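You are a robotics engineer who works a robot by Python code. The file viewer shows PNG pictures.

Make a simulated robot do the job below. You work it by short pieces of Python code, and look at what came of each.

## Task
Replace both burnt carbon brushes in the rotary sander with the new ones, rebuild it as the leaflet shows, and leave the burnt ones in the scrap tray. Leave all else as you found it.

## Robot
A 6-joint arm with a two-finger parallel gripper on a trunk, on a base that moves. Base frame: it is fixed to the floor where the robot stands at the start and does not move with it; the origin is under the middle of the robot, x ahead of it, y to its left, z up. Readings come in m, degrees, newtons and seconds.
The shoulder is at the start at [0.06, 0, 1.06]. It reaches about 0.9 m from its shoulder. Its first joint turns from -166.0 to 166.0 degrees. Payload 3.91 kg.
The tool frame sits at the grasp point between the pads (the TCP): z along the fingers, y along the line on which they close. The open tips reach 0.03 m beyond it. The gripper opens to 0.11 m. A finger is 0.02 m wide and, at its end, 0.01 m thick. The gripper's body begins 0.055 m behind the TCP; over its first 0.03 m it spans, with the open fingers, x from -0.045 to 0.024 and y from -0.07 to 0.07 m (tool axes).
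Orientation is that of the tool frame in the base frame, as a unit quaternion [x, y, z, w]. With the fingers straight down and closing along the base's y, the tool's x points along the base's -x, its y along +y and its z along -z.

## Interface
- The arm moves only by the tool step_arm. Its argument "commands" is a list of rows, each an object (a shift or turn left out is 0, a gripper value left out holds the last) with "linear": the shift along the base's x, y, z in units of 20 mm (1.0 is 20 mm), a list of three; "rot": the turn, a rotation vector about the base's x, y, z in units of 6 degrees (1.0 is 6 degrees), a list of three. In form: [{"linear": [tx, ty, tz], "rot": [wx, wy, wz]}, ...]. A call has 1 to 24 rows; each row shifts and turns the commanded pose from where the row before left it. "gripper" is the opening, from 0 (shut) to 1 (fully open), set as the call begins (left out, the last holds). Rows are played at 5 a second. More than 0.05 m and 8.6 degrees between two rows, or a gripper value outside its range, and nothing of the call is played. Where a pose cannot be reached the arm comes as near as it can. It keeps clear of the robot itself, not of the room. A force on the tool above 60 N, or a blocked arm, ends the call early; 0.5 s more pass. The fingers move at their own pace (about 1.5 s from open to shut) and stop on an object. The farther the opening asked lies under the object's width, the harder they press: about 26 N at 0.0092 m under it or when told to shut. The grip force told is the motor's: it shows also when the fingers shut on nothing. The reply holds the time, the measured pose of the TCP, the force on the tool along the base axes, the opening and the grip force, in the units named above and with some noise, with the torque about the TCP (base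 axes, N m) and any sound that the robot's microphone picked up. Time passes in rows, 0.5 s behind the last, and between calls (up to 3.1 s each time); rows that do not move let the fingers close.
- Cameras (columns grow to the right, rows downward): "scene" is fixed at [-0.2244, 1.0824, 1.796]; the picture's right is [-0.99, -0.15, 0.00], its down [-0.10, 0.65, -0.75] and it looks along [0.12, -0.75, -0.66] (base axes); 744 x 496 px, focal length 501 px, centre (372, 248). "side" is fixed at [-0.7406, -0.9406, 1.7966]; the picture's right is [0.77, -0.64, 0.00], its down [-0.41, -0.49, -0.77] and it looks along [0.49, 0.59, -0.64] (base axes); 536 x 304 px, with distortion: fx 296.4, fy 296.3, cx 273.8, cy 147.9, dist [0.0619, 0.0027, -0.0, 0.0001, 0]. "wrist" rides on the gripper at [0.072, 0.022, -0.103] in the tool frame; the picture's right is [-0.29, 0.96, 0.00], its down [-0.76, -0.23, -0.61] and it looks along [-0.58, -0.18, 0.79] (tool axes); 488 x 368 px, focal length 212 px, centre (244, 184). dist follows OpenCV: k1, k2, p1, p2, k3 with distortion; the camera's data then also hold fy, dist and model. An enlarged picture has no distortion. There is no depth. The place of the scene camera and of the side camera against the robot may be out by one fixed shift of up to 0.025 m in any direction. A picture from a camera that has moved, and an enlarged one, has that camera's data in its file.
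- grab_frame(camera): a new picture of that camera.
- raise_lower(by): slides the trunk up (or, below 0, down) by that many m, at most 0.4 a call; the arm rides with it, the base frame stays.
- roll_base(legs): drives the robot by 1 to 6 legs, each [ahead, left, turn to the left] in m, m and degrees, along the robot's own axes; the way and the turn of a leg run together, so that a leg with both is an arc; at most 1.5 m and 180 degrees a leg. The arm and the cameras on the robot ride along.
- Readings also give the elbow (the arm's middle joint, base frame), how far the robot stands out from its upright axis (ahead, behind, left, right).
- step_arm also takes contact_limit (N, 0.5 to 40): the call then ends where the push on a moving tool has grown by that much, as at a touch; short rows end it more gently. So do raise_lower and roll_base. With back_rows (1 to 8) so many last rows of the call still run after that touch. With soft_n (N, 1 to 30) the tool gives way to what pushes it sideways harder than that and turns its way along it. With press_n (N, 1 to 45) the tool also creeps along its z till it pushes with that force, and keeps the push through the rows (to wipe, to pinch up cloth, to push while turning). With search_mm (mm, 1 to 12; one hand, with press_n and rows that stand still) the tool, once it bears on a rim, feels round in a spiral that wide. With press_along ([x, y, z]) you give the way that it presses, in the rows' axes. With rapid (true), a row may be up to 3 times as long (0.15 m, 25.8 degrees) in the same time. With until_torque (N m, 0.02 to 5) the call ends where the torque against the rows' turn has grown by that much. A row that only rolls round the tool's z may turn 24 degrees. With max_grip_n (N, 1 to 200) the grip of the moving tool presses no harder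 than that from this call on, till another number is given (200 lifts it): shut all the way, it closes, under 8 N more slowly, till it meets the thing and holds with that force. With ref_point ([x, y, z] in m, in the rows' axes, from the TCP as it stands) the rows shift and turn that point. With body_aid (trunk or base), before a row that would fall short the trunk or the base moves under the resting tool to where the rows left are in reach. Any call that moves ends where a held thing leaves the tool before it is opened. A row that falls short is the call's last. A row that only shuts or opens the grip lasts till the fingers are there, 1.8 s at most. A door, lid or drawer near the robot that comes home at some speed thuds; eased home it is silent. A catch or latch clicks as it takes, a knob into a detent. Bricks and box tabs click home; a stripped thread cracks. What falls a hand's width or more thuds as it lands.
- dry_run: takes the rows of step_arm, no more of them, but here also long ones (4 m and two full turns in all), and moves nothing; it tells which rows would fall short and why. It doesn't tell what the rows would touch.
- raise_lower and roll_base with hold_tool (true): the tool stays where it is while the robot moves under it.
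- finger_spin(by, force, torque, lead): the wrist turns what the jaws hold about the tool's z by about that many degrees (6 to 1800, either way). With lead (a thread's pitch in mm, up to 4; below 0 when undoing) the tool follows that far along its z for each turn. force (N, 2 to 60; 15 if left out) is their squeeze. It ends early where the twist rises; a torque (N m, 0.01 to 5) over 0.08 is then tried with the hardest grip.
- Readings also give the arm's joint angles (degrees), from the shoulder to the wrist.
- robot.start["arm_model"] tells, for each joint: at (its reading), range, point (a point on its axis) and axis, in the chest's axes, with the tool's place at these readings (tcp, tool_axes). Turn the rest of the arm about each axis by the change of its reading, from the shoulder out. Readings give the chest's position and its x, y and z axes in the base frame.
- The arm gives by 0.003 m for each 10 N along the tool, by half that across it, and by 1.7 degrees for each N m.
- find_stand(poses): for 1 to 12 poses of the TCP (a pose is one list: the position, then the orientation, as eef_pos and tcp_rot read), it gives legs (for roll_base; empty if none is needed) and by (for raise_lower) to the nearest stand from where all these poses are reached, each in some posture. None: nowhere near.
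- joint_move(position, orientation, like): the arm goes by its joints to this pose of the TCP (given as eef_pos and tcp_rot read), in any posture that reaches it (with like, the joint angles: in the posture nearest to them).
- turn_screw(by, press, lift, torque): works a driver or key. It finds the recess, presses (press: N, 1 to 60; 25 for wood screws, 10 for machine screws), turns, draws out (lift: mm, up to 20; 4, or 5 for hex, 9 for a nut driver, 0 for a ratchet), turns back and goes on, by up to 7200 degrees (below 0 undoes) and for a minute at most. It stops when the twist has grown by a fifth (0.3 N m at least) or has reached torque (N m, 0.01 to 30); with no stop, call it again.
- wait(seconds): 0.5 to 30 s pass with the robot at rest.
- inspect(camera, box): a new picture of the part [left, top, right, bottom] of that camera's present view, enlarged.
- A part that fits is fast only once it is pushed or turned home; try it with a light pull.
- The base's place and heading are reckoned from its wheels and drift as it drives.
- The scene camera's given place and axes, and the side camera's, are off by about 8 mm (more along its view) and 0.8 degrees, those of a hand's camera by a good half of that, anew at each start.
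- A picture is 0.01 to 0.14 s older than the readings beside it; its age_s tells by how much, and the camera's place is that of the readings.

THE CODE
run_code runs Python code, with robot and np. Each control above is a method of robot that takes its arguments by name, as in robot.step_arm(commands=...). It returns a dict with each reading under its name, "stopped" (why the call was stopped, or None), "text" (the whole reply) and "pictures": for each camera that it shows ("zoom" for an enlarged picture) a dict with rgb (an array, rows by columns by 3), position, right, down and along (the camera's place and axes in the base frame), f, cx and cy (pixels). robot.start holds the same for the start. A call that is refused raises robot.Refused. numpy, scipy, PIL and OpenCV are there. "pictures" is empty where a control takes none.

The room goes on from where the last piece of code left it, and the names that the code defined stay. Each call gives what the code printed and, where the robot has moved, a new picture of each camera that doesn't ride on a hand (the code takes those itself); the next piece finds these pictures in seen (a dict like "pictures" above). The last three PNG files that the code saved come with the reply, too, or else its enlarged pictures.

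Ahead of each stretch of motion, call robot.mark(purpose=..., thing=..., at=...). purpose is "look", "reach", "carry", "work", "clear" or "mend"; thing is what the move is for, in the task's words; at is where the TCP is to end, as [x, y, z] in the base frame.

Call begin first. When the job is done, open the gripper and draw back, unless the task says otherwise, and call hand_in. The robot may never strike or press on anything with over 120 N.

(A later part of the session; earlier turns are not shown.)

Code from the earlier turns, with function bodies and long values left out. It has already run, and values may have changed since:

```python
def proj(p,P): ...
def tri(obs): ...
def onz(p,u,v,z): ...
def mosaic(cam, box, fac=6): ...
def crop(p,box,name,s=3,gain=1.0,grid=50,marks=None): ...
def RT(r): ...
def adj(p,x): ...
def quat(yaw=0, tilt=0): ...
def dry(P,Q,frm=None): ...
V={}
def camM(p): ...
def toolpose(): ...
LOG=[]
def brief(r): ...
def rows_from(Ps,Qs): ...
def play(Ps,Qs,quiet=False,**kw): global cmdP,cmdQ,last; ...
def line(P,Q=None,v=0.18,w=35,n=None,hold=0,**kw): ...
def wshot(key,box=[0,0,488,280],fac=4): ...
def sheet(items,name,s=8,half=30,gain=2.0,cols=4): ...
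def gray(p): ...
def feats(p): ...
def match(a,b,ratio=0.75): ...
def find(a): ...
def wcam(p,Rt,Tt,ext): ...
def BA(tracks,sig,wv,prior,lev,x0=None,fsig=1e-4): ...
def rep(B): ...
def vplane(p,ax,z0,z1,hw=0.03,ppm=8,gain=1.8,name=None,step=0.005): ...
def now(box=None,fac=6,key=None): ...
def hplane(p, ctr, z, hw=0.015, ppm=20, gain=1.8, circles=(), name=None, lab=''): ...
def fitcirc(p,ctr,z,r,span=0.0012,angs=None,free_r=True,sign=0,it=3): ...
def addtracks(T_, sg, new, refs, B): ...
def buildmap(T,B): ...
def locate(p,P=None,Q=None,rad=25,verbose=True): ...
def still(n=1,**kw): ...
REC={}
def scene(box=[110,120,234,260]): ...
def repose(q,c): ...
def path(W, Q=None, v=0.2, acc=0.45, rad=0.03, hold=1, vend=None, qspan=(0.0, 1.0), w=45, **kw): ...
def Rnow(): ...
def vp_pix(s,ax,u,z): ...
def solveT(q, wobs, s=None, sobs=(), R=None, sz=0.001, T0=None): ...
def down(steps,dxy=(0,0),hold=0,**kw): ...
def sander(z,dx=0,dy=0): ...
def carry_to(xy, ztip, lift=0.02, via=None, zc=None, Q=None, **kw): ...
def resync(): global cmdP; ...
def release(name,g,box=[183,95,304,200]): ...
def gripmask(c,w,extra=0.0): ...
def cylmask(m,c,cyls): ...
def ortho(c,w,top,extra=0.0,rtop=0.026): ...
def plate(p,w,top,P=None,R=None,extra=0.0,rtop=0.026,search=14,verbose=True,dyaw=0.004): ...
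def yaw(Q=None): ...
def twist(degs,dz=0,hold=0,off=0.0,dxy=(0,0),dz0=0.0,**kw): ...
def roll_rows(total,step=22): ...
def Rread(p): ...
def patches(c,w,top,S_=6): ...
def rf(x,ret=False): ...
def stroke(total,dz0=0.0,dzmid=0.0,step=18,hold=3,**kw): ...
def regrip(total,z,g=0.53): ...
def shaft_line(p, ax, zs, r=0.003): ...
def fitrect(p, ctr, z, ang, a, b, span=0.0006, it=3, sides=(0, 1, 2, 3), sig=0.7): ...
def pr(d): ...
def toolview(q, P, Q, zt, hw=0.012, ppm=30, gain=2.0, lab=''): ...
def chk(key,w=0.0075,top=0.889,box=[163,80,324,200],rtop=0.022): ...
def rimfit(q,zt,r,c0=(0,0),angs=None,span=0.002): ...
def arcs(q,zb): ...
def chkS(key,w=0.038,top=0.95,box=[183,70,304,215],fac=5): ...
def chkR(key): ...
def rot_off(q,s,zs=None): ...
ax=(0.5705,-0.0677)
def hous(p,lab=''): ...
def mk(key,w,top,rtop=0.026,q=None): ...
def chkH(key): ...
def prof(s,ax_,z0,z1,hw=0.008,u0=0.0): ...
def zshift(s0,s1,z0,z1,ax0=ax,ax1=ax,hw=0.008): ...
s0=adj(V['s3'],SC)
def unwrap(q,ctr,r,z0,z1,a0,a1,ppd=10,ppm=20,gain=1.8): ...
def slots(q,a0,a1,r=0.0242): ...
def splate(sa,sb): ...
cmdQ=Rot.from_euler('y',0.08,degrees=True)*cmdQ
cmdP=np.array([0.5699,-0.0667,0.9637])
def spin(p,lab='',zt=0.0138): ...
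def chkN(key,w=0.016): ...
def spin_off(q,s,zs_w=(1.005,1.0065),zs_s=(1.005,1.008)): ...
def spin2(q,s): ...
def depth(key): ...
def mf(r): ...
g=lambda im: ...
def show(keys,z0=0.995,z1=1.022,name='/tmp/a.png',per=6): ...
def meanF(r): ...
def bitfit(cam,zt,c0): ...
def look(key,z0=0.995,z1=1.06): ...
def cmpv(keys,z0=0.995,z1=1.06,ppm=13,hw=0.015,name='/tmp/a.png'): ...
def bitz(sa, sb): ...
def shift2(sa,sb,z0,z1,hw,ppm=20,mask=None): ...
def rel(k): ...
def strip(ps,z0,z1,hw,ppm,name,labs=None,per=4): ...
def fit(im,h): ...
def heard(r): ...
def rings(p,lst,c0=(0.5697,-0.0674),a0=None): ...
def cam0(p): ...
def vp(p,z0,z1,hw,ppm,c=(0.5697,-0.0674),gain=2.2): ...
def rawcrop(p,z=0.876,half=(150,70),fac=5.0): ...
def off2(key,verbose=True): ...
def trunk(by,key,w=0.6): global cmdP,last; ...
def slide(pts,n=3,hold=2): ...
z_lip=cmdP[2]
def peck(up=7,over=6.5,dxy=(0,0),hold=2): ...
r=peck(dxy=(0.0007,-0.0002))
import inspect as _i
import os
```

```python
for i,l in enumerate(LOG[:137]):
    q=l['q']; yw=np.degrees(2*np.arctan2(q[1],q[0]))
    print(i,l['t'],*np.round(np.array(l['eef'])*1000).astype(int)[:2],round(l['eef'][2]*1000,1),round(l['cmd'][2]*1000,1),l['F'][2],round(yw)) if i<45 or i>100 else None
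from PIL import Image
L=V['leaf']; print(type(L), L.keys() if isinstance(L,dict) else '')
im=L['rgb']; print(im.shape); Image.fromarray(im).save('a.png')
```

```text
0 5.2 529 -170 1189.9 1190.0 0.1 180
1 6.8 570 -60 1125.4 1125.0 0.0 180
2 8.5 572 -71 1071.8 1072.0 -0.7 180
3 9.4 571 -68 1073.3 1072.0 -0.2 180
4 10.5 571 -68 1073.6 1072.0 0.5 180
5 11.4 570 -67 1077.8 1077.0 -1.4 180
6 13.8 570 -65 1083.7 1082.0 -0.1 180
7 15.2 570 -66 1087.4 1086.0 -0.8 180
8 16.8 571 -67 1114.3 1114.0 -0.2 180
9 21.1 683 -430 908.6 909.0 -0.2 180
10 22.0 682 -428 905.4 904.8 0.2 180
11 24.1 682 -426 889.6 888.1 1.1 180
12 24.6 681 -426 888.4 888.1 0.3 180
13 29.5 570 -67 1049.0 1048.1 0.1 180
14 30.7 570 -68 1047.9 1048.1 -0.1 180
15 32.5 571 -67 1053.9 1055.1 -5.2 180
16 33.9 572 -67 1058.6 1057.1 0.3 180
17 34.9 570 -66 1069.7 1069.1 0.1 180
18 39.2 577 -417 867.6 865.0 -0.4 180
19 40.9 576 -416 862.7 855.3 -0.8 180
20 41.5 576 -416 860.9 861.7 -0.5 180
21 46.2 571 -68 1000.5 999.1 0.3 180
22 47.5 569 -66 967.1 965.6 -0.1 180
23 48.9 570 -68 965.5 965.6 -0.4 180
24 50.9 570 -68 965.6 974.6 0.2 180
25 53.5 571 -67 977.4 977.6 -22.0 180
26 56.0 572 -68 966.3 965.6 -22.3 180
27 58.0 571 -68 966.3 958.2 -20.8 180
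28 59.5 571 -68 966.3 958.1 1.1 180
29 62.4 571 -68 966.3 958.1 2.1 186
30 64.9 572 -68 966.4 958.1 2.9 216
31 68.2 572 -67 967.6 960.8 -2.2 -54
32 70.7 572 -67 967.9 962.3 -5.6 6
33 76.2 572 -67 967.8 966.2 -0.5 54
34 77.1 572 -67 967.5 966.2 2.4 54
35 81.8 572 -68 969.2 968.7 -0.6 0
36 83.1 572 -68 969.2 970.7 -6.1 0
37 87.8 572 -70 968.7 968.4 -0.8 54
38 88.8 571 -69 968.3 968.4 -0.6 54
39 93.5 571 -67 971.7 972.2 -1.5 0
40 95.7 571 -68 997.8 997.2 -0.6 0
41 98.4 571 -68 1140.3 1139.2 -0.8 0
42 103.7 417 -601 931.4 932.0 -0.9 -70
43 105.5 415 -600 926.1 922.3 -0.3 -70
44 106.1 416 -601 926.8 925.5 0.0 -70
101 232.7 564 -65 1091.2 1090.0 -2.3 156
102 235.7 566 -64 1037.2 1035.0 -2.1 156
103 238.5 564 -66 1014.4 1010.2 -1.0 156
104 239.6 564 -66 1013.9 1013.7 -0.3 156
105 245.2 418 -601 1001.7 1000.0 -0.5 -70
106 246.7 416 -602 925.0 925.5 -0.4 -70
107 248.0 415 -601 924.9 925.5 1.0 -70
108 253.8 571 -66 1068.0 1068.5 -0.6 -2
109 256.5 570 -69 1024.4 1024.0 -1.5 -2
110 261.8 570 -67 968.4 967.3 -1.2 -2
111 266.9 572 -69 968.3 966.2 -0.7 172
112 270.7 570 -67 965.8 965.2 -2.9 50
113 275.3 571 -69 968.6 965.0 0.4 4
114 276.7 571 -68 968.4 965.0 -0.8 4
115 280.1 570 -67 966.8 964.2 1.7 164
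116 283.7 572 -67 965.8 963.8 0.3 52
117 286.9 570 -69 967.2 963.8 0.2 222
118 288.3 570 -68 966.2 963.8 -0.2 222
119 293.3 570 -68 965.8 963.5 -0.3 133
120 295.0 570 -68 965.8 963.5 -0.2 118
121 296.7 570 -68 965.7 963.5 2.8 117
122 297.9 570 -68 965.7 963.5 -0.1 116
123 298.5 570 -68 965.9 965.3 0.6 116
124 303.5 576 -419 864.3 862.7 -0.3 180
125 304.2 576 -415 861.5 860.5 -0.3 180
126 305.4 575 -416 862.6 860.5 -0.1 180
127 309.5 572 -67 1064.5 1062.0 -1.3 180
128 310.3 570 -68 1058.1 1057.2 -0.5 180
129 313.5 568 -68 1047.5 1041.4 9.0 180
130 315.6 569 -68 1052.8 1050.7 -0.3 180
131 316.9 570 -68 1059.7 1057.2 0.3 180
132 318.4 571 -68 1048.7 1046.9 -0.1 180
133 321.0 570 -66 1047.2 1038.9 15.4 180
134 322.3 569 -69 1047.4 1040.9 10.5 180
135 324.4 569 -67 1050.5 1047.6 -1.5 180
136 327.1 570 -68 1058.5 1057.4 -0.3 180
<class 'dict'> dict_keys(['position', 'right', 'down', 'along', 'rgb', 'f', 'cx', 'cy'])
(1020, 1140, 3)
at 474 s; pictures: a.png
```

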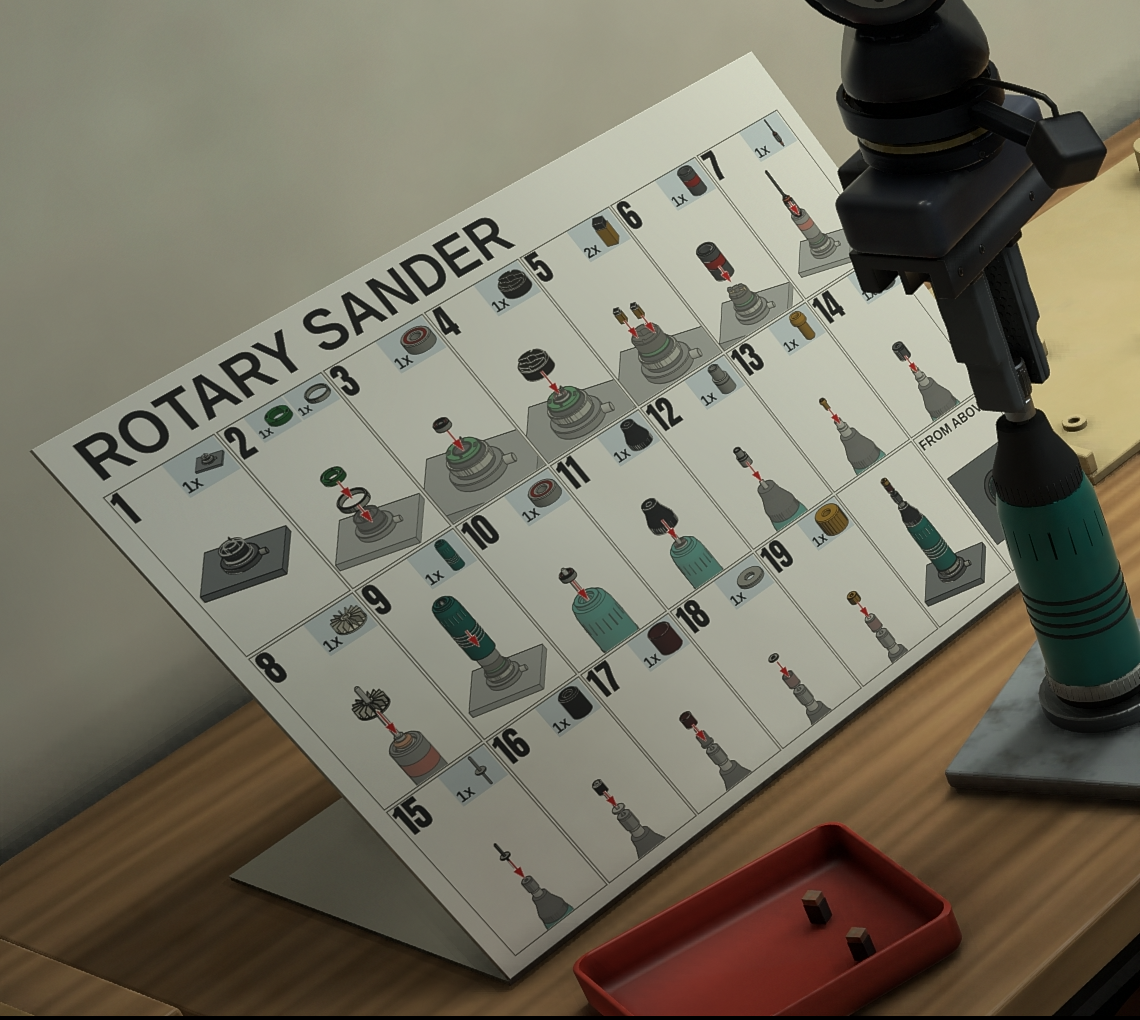

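```python
L=V['leaf']; s=V['s0'] if 's0' in V else s0
print(L['f'],L['cx'],L['cy'])
k=L['f']/501
def toscene(u,v): return (372+(u-L['cx'])/k, 248+(v-L['cy'])/k)
a=toscene(690,340); b=toscene(840,540); print(a,b)
r=robot.inspect(camera='scene',box=[int(a[0]),int(a[1]),int(b[0])+1,int(b[1])+1])
im=r['pictures']['zoom']['rgb']; print(im.shape)
Image.fromarray(im).resize((im.shape[1]*2,im.shape[0]*2),Image.LANCZOS).save('a.png') if im.shape[0]<600 else Image.fromarray(im).save('a.png')
for k_ in ['q8','q9','q10','q29','q30','q34','q90','q91','q92','q93','q94','q96','q102','q103','q104','q133','q134']:
    p=V[k_]; print(k_,p['rgb'].shape,round(p['f']),np.round(p['position'],3))
```

```text
3007.2 2232.0 858.0
(115.10255387071027, 161.70111731843576) (140.0925778132482, 195.02114924181961)
(496, 744, 3)
q8 (510, 486, 3) 1273 [ 0.61  -0.408  1.012]
q9 (510, 486, 3) 1273 [ 0.609 -0.407  1.007]
q10 (510, 486, 3) 1273 [ 0.608 -0.406  0.992]
q29 (450, 486, 3) 1273 [ 0.545 -0.125  1.03 ]
q30 (450, 486, 3) 1273 [ 0.549 -0.129  1.01 ]
q34 (540, 486, 3) 1273 [ 0.548 -0.15   1.012]
q90 (690, 606, 3) 1273 [ 0.5   -0.042  1.142]
q91 (690, 606, 3) 1273 [ 0.499 -0.043  1.143]
q92 (690, 606, 3) 1273 [ 0.499 -0.043  1.146]
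q93 (690, 606, 3) 1273 [ 0.5   -0.042  1.154]
q94 (690, 606, 3) 1273 [ 0.5   -0.043  1.145]
q96 (690, 606, 3) 1273 [ 0.499 -0.043  1.143]
q102 (690, 606, 3) 1273 [ 0.499 -0.043  1.158]
q103 (690, 606, 3) 1273 [ 0.499 -0.043  1.137]
q104 (690, 606, 3) 1273 [ 0.501 -0.043  1.14 ]
q133 (540, 540, 3) 1273 [ 0.61  -0.406  1.007]
q134 (540, 540, 3) 1273 [ 0.617 -0.405  0.987]
at 474 s; pictures: a.png
```

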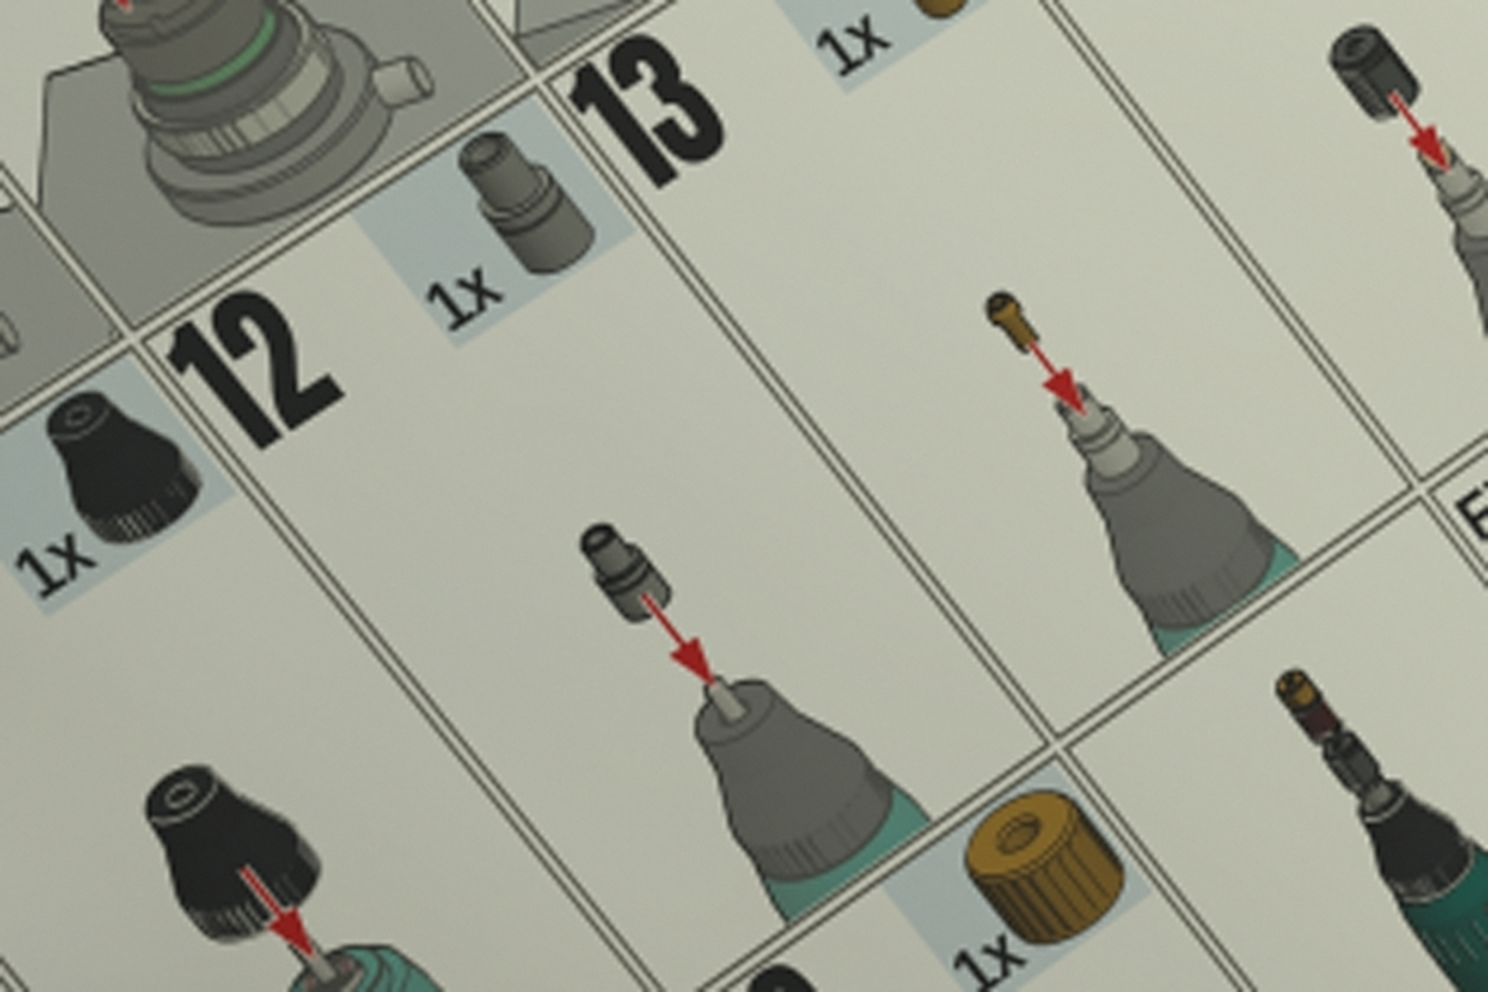

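```python
print(sorted(os.listdir('pics'))[:10],len(os.listdir('pics')))
Image.fromarray(robot.start['pictures']['scene']['rgb']).resize((1488,992),Image.LANCZOS).save('a.png')
p=V['sall']; print(p['rgb'].shape,p['f']); Image.fromarray(p['rgb']).save('b.png')
ks=['v11','v12','v13','v14','v15','v16','v17','v18']
for k_ in ks: print(k_,np.round(V[k_]['position'],4),V[k_]['rgb'].shape,round(V[k_]['f']))
Image.fromarray(np.vstack([np.hstack([V[k_]['rgb'][:368,:488] for k_ in ks[:4]]),np.hstack([V[k_]['rgb'][:368,:488] for k_ in ks[4:]])])).save('c.png') if all(V[k_]['rgb'].shape==(368,488,3) for k_ in ks) else None
print(sorted(os.listdir('pics')))
```

```text
3_zoom.png', '754_zoom.json', '754_zoom.png', '755_zoom.json', '755_zoom.png', '756_zoom.json', '756_zoom.png', '757_zoom.json', '757_zoom.png', '758_zoom.json', '758_zoom.png', '759_zoom.json', '759_zoom.png', '760_zoom.json', '760_zoom.png', '761_zoom.json', '761_zoom.png', '762_zoom.json', '762_zoom.png', '763_zoom.json', '763_zoom.png', '764_zoom.json', '764_zoom.png', '765_zoom.json', '765_zoom.png', '766_zoom.json', '766_zoom.png', '767_wrist.json', '767_wrist.png', '768_wrist.json', '768_wrist.png', '769_scene.json', '769_scene.png', '770_zoom.json', '770_zoom.png', '771_zoom.json', '771_zoom.png', '772_zoom.json', '772_zoom.png', '773_zoom.json', '773_zoom.png', '774_scene.json', '774_scene.png', '774_side.json', '774_side.png', '776_wrist.json', '776_wrist.png', '777_wrist.json', '777_wrist.png', '778_zoom.json', '778_zoom.png', '779_zoom.json', '779_zoom.png', '780_zoom.json', '780_zoom.png', '781_zoom.json', '781_zoom.png', '782_zoom.json', '782_zoom.png', '783_zoom.json', '783_zoom.png', '784_zoom.json', '784_zoom.png', '785_zoom.json', '785_zoom.png', '786_zoom.json', '786_zoom.png', '787_zoom.json', '787_zoom.png',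 '788_zoom.json', '788_zoom.png', '789_zoom.json', '789_zoom.png', '790_zoom.json', '790_zoom.png', '791_zoom.json', '791_zoom.png', '792_zoom.json', '792_zoom.png', '793_zoom.json', '793_zoom.png', '794_zoom.json', '794_zoom.png', '795_zoom.json', '795_zoom.png', '796_zoom.json', '796_zoom.png', '797_zoom.json', '797_zoom.png', '798_wrist.json', '798_wrist.png', '799_wrist.json', '799_wrist.png', '800_scene.json', '800_scene.png', '800_side.json', '800_side.png', '802_wrist.json', '802_wrist.png', '804_wrist.json', '804_wrist.png', '805_scene.json', '805_scene.png', '806_zoom.json', '806_zoom.png', '807_zoom.json', '807_zoom.png', '808_zoom.json', '808_zoom.png', '809_zoom.json', '809_zoom.png', '810_scene.json', '810_scene.png', '810_side.json', '810_side.png', '812_wrist.json', '812_wrist.png', '813_scene.json', '813_scene.png', '814_zoom.json', '814_zoom.png', '815_zoom.json', '815_zoom.png', '816_zoom.json', '816_zoom.png', '817_zoom.json', '817_zoom.png', '818_scene.json', '818_scene.png', '818_side.json', '818_side.png', '820_wrist.json', '820_wrist.png', '822_wrist.json', '822_wrist.png', '824_wrist.json', '824_wrist.png', '825_scene.json', '825_scene.png', '826_zoom.json', '826_zoom.png', '827_zoom.json', '827_zoom.png', '828_zoom.json', '828_zoom.png', '829_zoom.json', '829_zoom.png', '830_scene.json', '830_scene.png', '830_side.json', '830_side.png', '831_wrist.json', '831_wrist.png', '832_zoom.json', '832_zoom.png', '833_zoom.json', '833_zoom.png', '834_zoom.json', '834_zoom.png', '835_zoom.json', '835_zoom.png', '836_zoom.json', '836_zoom.png', '837_zoom.json', '837_zoom.png', '838_zoom.json', '838_zoom.png', '839_zoom.json', '839_zoom.png', '840_zoom.json', '840_zoom.png', '841_zoom.json', '841_zoom.png', '842_zoom.json', '842_zoom.png', '843_zoom.json', '843_zoom.png',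 '845_wrist.json', '845_wrist.png', '846_scene.json', '846_scene.png', '847_zoom.json', '847_zoom.png', '848_zoom.json', '848_zoom.png', '849_zoom.json', '849_zoom.png', '850_zoom.json', '850_zoom.png', '851_zoom.json', '851_zoom.png', '852_zoom.json', '852_zoom.png', '853_scene.json', '853_scene.png', '853_side.json', '853_side.png', '855_wrist.json', '855_wrist.png', '856_scene.json', '856_scene.png', '857_zoom.json', '857_zoom.png', '858_zoom.json', '858_zoom.png', '859_zoom.json', '859_zoom.png', '860_zoom.json', '860_zoom.png', '861_zoom.json', '861_zoom.png', '862_zoom.json', '862_zoom.png', '863_wrist.json', '863_wrist.png', '864_zoom.json', '864_zoom.png', '865_zoom.json', '865_zoom.png', '866_zoom.json', '866_zoom.png', '867_zoom.json', '867_zoom.png', '868_zoom.json', '868_zoom.png', '869_zoom.json', '869_zoom.png', '870_zoom.json', '870_zoom.png', '871_zoom.json', '871_zoom.png', '872_zoom.json', '872_zoom.png', '873_zoom.json', '873_zoom.png', '874_zoom.json', '874_zoom.png', '875_zoom.json', '875_zoom.png', '876_scene.json', '876_scene.png', '876_side.json', '876_side.png', '878_wrist.json', '878_wrist.png', '880_wrist.json', '880_wrist.png', '881_scene.json', '881_scene.png', '882_zoom.json', '882_zoom.png', '883_zoom.json', '883_zoom.png', '884_zoom.json', '884_zoom.png', '885_zoom.json', '885_zoom.png', '886_scene.json', '886_scene.png', '886_side.json', '886_side.png', '887_wrist.json', '887_wrist.png', '888_zoom.json', '888_zoom.png', '889_zoom.json', '889_zoom.png', '890_zoom.json', '890_zoom.png', '891_zoom.json', '891_zoom.png', '892_zoom.json', '892_zoom.png', '893_zoom.json', '893_zoom.png', '895_wrist.json', '895_wrist.png', '896_wrist.json', '896_wrist.png', '897_zoom.json', '897_zoom.png', '898_zoom.json', '898_zoom.png', '899_zoom.json', '899_zoom.png',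 '900_zoom.json', '900_zoom.png', '901_zoom.json', '901_zoom.png', '902_zoom.json', '902_zoom.png', '905_wrist.json', '905_wrist.png', '906_wrist.json', '906_wrist.png', '907_zoom.json', '907_zoom.png', '908_zoom.json', '908_zoom.png', '909_zoom.json', '909_zoom.png', '910_zoom.json', '910_zoom.png', '911_zoom.json', '911_zoom.png', '912_zoom.json', '912_zoom.png', '913_zoom.json', '913_zoom.png', '914_zoom.json', '914_zoom.png', '915_zoom.json', '915_zoom.png', '916_zoom.json', '916_zoom.png', '917_zoom.json', '917_zoom.png', '918_zoom.json', '918_zoom.png', '919_zoom.json', '919_zoom.png', '920_zoom.json', '920_zoom.png', '921_zoom.json', '921_zoom.png', '922_zoom.json', '922_zoom.png', '923_zoom.json', '923_zoom.png', '924_zoom.json', '924_zoom.png', '925_zoom.json', '925_zoom.png', '926_zoom.json', '926_zoom.png', '927_scene.json', '927_scene.png', '928_zoom.json', '928_zoom.png', '929_zoom.json', '929_zoom.png', '930_zoom.json', '930_zoom.png', '931_zoom.json', '931_zoom.png', '932_zoom.json', '932_zoom.png', '933_zoom.json', '933_zoom.png', '934_scene.json', '934_scene.png', '934_side.json', '934_side.png', '935_wrist.json', '935_wrist.png', '936_zoom.json', '936_zoom.png', '937_zoom.json', '937_zoom.png', '938_zoom.json', '938_zoom.png', '939_zoom.json', '939_zoom.png', '940_zoom.json', '940_zoom.png', '941_zoom.json', '941_zoom.png', '943_wrist.json', '943_wrist.png', '944_wrist.json', '944_wrist.png', '945_zoom.json', '945_zoom.png', '946_zoom.json', '946_zoom.png', '947_zoom.json', '947_zoom.png', '948_zoom.json', '948_zoom.png', '949_zoom.json', '949_zoom.png', '950_zoom.json', '950_zoom.png', '951_zoom.json', '951_zoom.png', '952_zoom.json', '952_zoom.png', '953_zoom.json', '953_zoom.png', '954_zoom.json', '954_zoom.png', '955_zoom.json', '955_zoom.png', '956_zoom.json',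 '956_zoom.png', '957_zoom.json', '957_zoom.png', '958_zoom.json', '958_zoom.png', '959_zoom.json', '959_zoom.png', '960_zoom.json', '960_zoom.png', '961_wrist.json', '961_wrist.png', '962_zoom.json', '962_zoom.png', '963_zoom.json', '963_zoom.png', '964_zoom.json', '964_zoom.png', '965_zoom.json', '965_zoom.png', '966_zoom.json', '966_zoom.png', '967_zoom.json', '967_zoom.png', '969_wrist.json', '969_wrist.png', '970_scene.json', '970_scene.png', '971_zoom.json', '971_zoom.png', '972_zoom.json', '972_zoom.png', '973_zoom.json', '973_zoom.png', '974_zoom.json', '974_zoom.png', '975_zoom.json', '975_zoom.png', '976_zoom.json', '976_zoom.png', '977_scene.json', '977_scene.png', '977_side.json', '977_side.png', '979_wrist.json', '979_wrist.png', '980_wrist.json', '980_wrist.png', '981_zoom.json', '981_zoom.png', '982_zoom.json', '982_zoom.png', '983_zoom.json', '983_zoom.png', '984_zoom.json', '984_zoom.png', '985_zoom.json', '985_zoom.png', '986_zoom.json', '986_zoom.png', '987_zoom.json', '987_zoom.png', '988_zoom.json', '988_zoom.png', '989_zoom.json', '989_zoom.png', '990_zoom.json', '990_zoom.png', '991_zoom.json', '991_zoom.png', '992_zoom.json', '992_zoom.png', '993_zoom.json', '993_zoom.png', '994_zoom.json', '994_zoom.png', '995_zoom.json', '995_zoom.png', '996_zoom.json', '996_zoom.png', '997_scene.json', '997_scene.png', '998_zoom.json', '998_zoom.png', '999_zoom.json', '999_zoom.png']
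at 474 s; pictures: a.png, b.png
```

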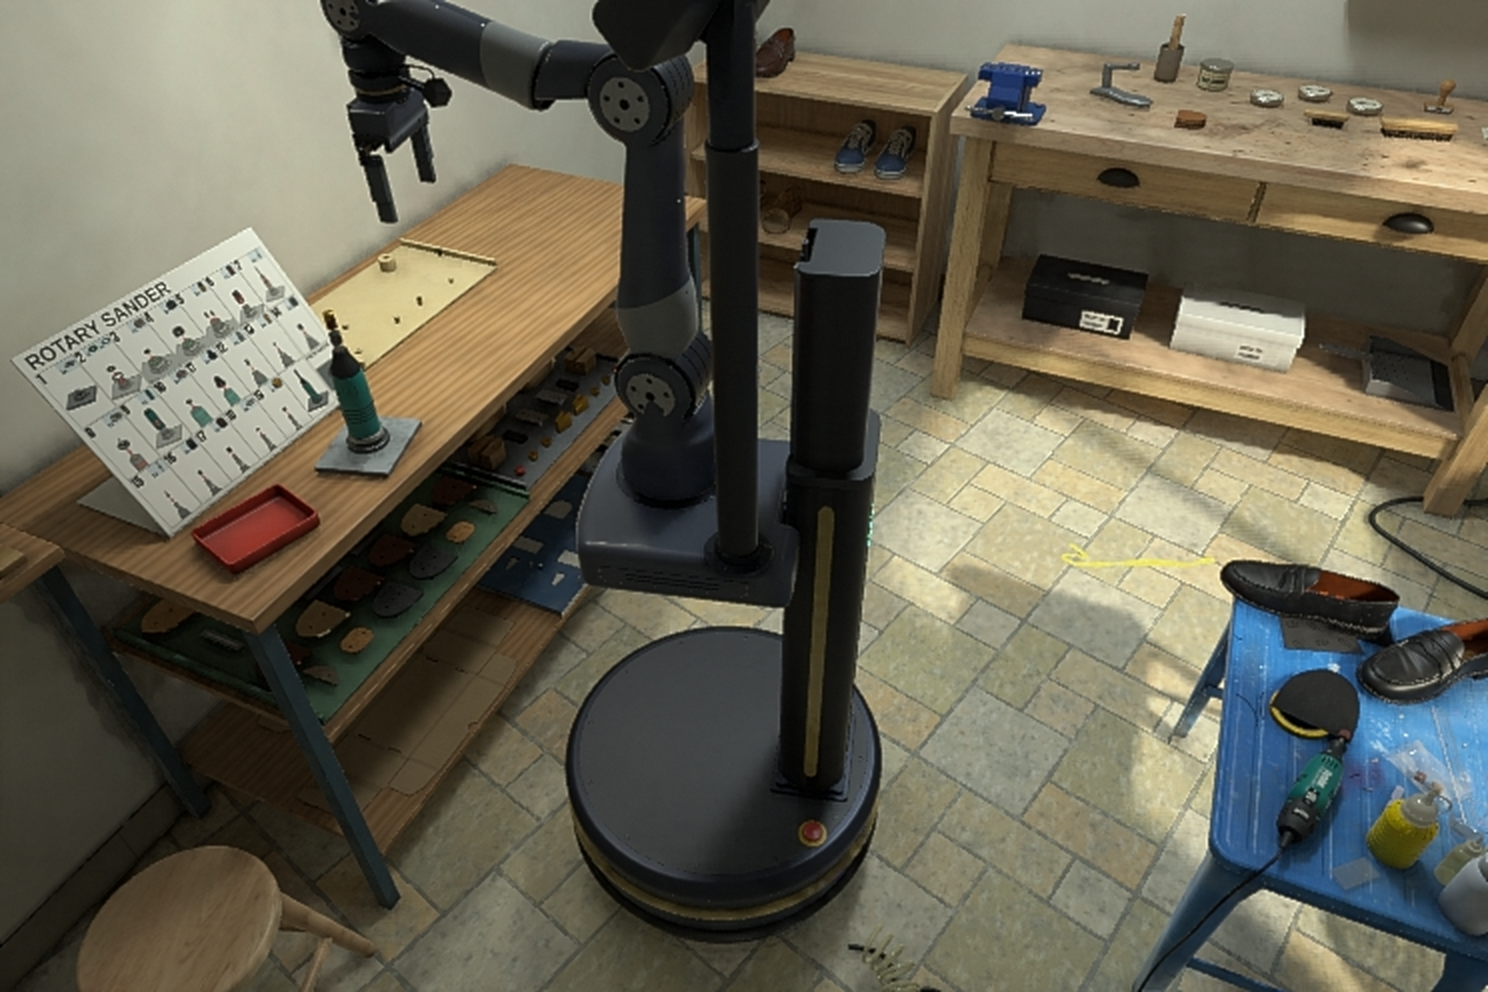

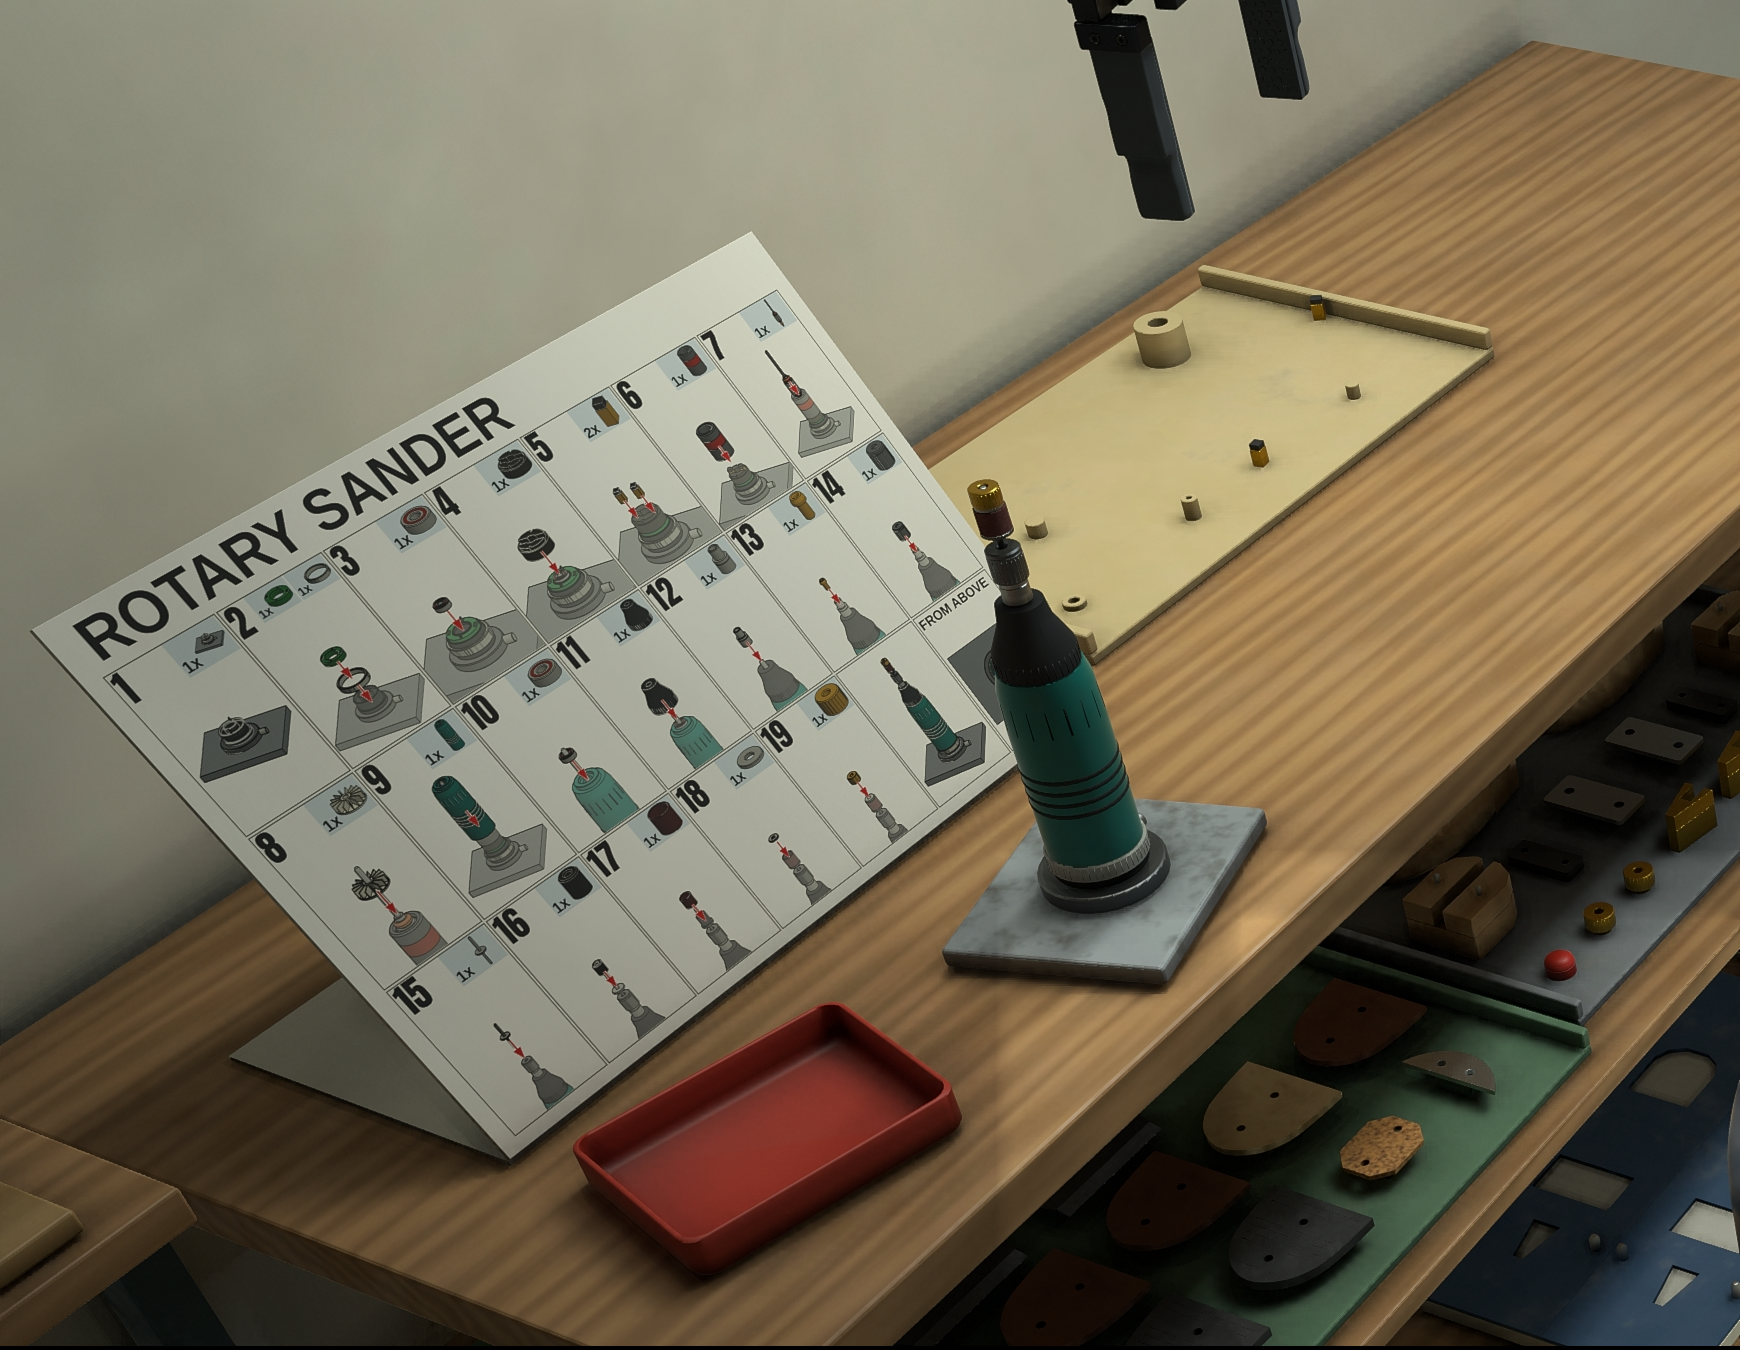

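```python
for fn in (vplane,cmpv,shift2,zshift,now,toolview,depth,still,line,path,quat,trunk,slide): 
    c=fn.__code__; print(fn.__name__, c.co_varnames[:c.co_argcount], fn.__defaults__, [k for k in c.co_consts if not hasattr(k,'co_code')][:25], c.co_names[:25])
c=look.__code__; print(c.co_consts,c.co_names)
print(type(s0), s0['rgb'].shape, s0['f'], ax)
print({k:v for k,v in REC['cnut'].items() if k!='img'})
```

```text
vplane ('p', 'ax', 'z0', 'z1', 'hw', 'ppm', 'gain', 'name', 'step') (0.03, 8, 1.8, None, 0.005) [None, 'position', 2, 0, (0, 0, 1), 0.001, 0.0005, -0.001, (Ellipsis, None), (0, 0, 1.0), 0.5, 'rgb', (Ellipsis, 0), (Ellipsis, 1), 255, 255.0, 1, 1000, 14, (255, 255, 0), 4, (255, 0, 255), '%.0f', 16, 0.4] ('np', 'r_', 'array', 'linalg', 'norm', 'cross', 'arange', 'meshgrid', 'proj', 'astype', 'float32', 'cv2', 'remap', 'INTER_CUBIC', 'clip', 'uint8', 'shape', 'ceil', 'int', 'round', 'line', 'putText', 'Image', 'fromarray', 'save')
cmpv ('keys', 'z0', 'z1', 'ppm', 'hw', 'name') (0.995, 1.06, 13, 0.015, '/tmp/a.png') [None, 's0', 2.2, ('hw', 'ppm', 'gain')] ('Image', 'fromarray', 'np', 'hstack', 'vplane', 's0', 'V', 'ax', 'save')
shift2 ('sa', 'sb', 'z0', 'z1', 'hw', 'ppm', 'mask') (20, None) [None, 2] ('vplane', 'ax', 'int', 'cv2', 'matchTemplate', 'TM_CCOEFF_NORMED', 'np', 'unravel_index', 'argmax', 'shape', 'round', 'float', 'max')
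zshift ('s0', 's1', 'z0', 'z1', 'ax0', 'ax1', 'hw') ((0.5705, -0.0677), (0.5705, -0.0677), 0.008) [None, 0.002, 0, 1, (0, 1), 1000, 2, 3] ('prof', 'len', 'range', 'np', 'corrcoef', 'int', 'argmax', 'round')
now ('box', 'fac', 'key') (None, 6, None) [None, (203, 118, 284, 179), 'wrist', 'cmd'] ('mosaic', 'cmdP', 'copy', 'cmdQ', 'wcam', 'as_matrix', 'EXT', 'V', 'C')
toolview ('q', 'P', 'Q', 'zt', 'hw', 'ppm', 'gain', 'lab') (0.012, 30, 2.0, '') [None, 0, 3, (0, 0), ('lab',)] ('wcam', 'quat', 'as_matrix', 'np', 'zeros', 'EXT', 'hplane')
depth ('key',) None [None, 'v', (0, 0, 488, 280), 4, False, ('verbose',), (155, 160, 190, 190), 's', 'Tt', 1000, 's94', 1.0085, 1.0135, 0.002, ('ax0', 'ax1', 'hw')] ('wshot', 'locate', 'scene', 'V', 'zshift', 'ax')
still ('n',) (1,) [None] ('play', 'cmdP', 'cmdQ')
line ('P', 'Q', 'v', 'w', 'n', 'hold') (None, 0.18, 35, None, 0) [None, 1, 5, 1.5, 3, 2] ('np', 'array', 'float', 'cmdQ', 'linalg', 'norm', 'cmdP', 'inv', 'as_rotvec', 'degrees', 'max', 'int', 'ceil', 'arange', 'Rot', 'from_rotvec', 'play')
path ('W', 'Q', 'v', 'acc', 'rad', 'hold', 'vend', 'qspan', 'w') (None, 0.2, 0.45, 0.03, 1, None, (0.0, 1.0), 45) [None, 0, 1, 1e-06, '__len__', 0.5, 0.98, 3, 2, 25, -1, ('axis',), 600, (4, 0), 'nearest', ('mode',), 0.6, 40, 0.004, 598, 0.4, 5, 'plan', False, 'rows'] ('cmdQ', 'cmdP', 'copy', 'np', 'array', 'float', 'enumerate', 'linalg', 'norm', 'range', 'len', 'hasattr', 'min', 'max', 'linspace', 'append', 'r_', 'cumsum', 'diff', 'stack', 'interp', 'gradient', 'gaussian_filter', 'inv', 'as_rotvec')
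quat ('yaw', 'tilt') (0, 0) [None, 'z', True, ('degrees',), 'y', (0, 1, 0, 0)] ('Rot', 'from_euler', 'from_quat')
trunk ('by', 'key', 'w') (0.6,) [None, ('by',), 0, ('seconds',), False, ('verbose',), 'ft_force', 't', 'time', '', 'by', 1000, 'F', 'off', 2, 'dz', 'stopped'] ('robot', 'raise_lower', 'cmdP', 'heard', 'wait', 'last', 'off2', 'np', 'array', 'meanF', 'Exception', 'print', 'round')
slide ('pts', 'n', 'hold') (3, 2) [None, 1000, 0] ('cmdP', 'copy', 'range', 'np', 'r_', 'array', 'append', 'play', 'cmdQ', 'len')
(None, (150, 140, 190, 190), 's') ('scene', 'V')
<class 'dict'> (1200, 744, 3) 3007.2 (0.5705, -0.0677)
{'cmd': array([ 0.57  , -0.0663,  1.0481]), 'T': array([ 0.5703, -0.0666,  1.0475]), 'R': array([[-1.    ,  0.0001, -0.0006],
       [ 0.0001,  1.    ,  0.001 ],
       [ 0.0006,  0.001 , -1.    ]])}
at 474 s; pictures: none, as the robot has not moved
```

```python
def strip(pics,z0=0.97,z1=1.08,hw=0.025,ppm=10,name='a.png',gain=2.4):
    Image.fromarray(np.hstack([vplane(p,ax,z0,z1,hw=hw,ppm=ppm,gain=gain) for p in pics])).save(name)
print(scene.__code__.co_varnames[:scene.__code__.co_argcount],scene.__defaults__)
sN=scene((150,140,190,200))
strip([s0,V['s94'],sN])
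print(s0['position'],s0['along'])
d=np.r_[ax,1.01]-s0['position']; print(d/np.linalg.norm(d),np.degrees(np.arctan2(d[1],d[0])),np.degrees(np.arcsin(d[2]/np.linalg.norm(d))))
```

```text
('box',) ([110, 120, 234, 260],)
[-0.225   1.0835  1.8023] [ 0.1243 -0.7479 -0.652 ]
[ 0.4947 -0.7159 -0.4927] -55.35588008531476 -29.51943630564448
at 474 s; pictures: a.png
```

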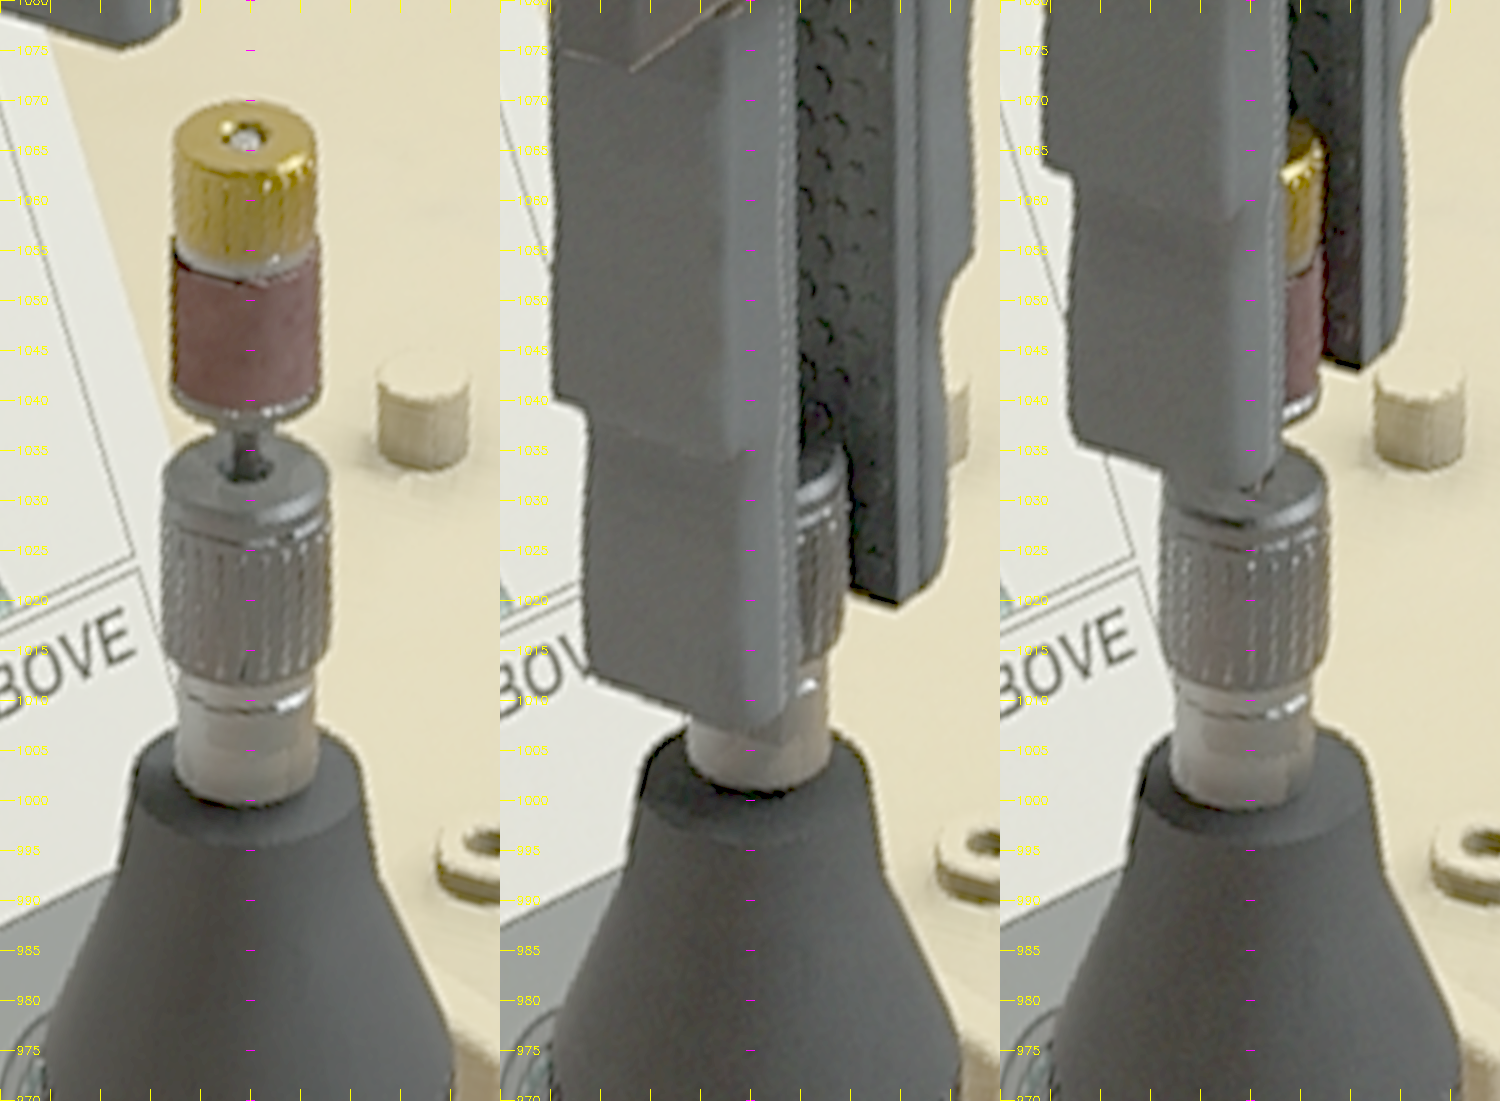

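```python
robot.mark(purpose='mend',thing='spindle',at=[0.5700,-0.0672,1.039])
P0=cmdP.copy(); y0=185.0
print(yaw())
Ps=[P0.copy()]*3; Qs=[cmdQ]*3
n=10
for i in range(1,n+1):
    s=i/n; s=s*s*(3-2*s)*0.6+0.4*s
    Ps.append(P0+(np.array([0.5700,-0.0672,1.039])-P0)*s); Qs.append(quat(y0-60*s))
Ps.append(Ps[-1]);Qs.append(Qs[-1])
r=play(Ps,Qs,gripper=0.22,contact_limit=12); print(heard(r),r['stopped'],yaw(),cmdP)
V['s151']=scene((150,140,190,200))
V['w151']=robot.inspect(camera='wrist',box=[183,118,304,209])['pictures']['zoom']
strip([s0,V['s151']],z0=0.985,z1=1.075,hw=0.03)
Image.fromarray(V['w151']['rgb']).save('b.png')
```

```text
-175.00000000000003
t=477.5 eef=[0.5698, -0.066, 1.037] cam=[ 0.5705 -0.0668  1.0363] cmd=[ 0.57   -0.0672  1.039 ] rotErr=[-0.28 -0.12  0.08] F=[-0.6, 0.0, 0.6] M=[0.0, -0.06, 0.02] w=0.0246 g=0.1 stop=None joints allow a turn about the tool's z of: [260.0, -70.0]
[] None 125.00000000000001 [ 0.57   -0.0672  1.039 ]
at 477 s; pictures: scene, side, a.png, b.png
```

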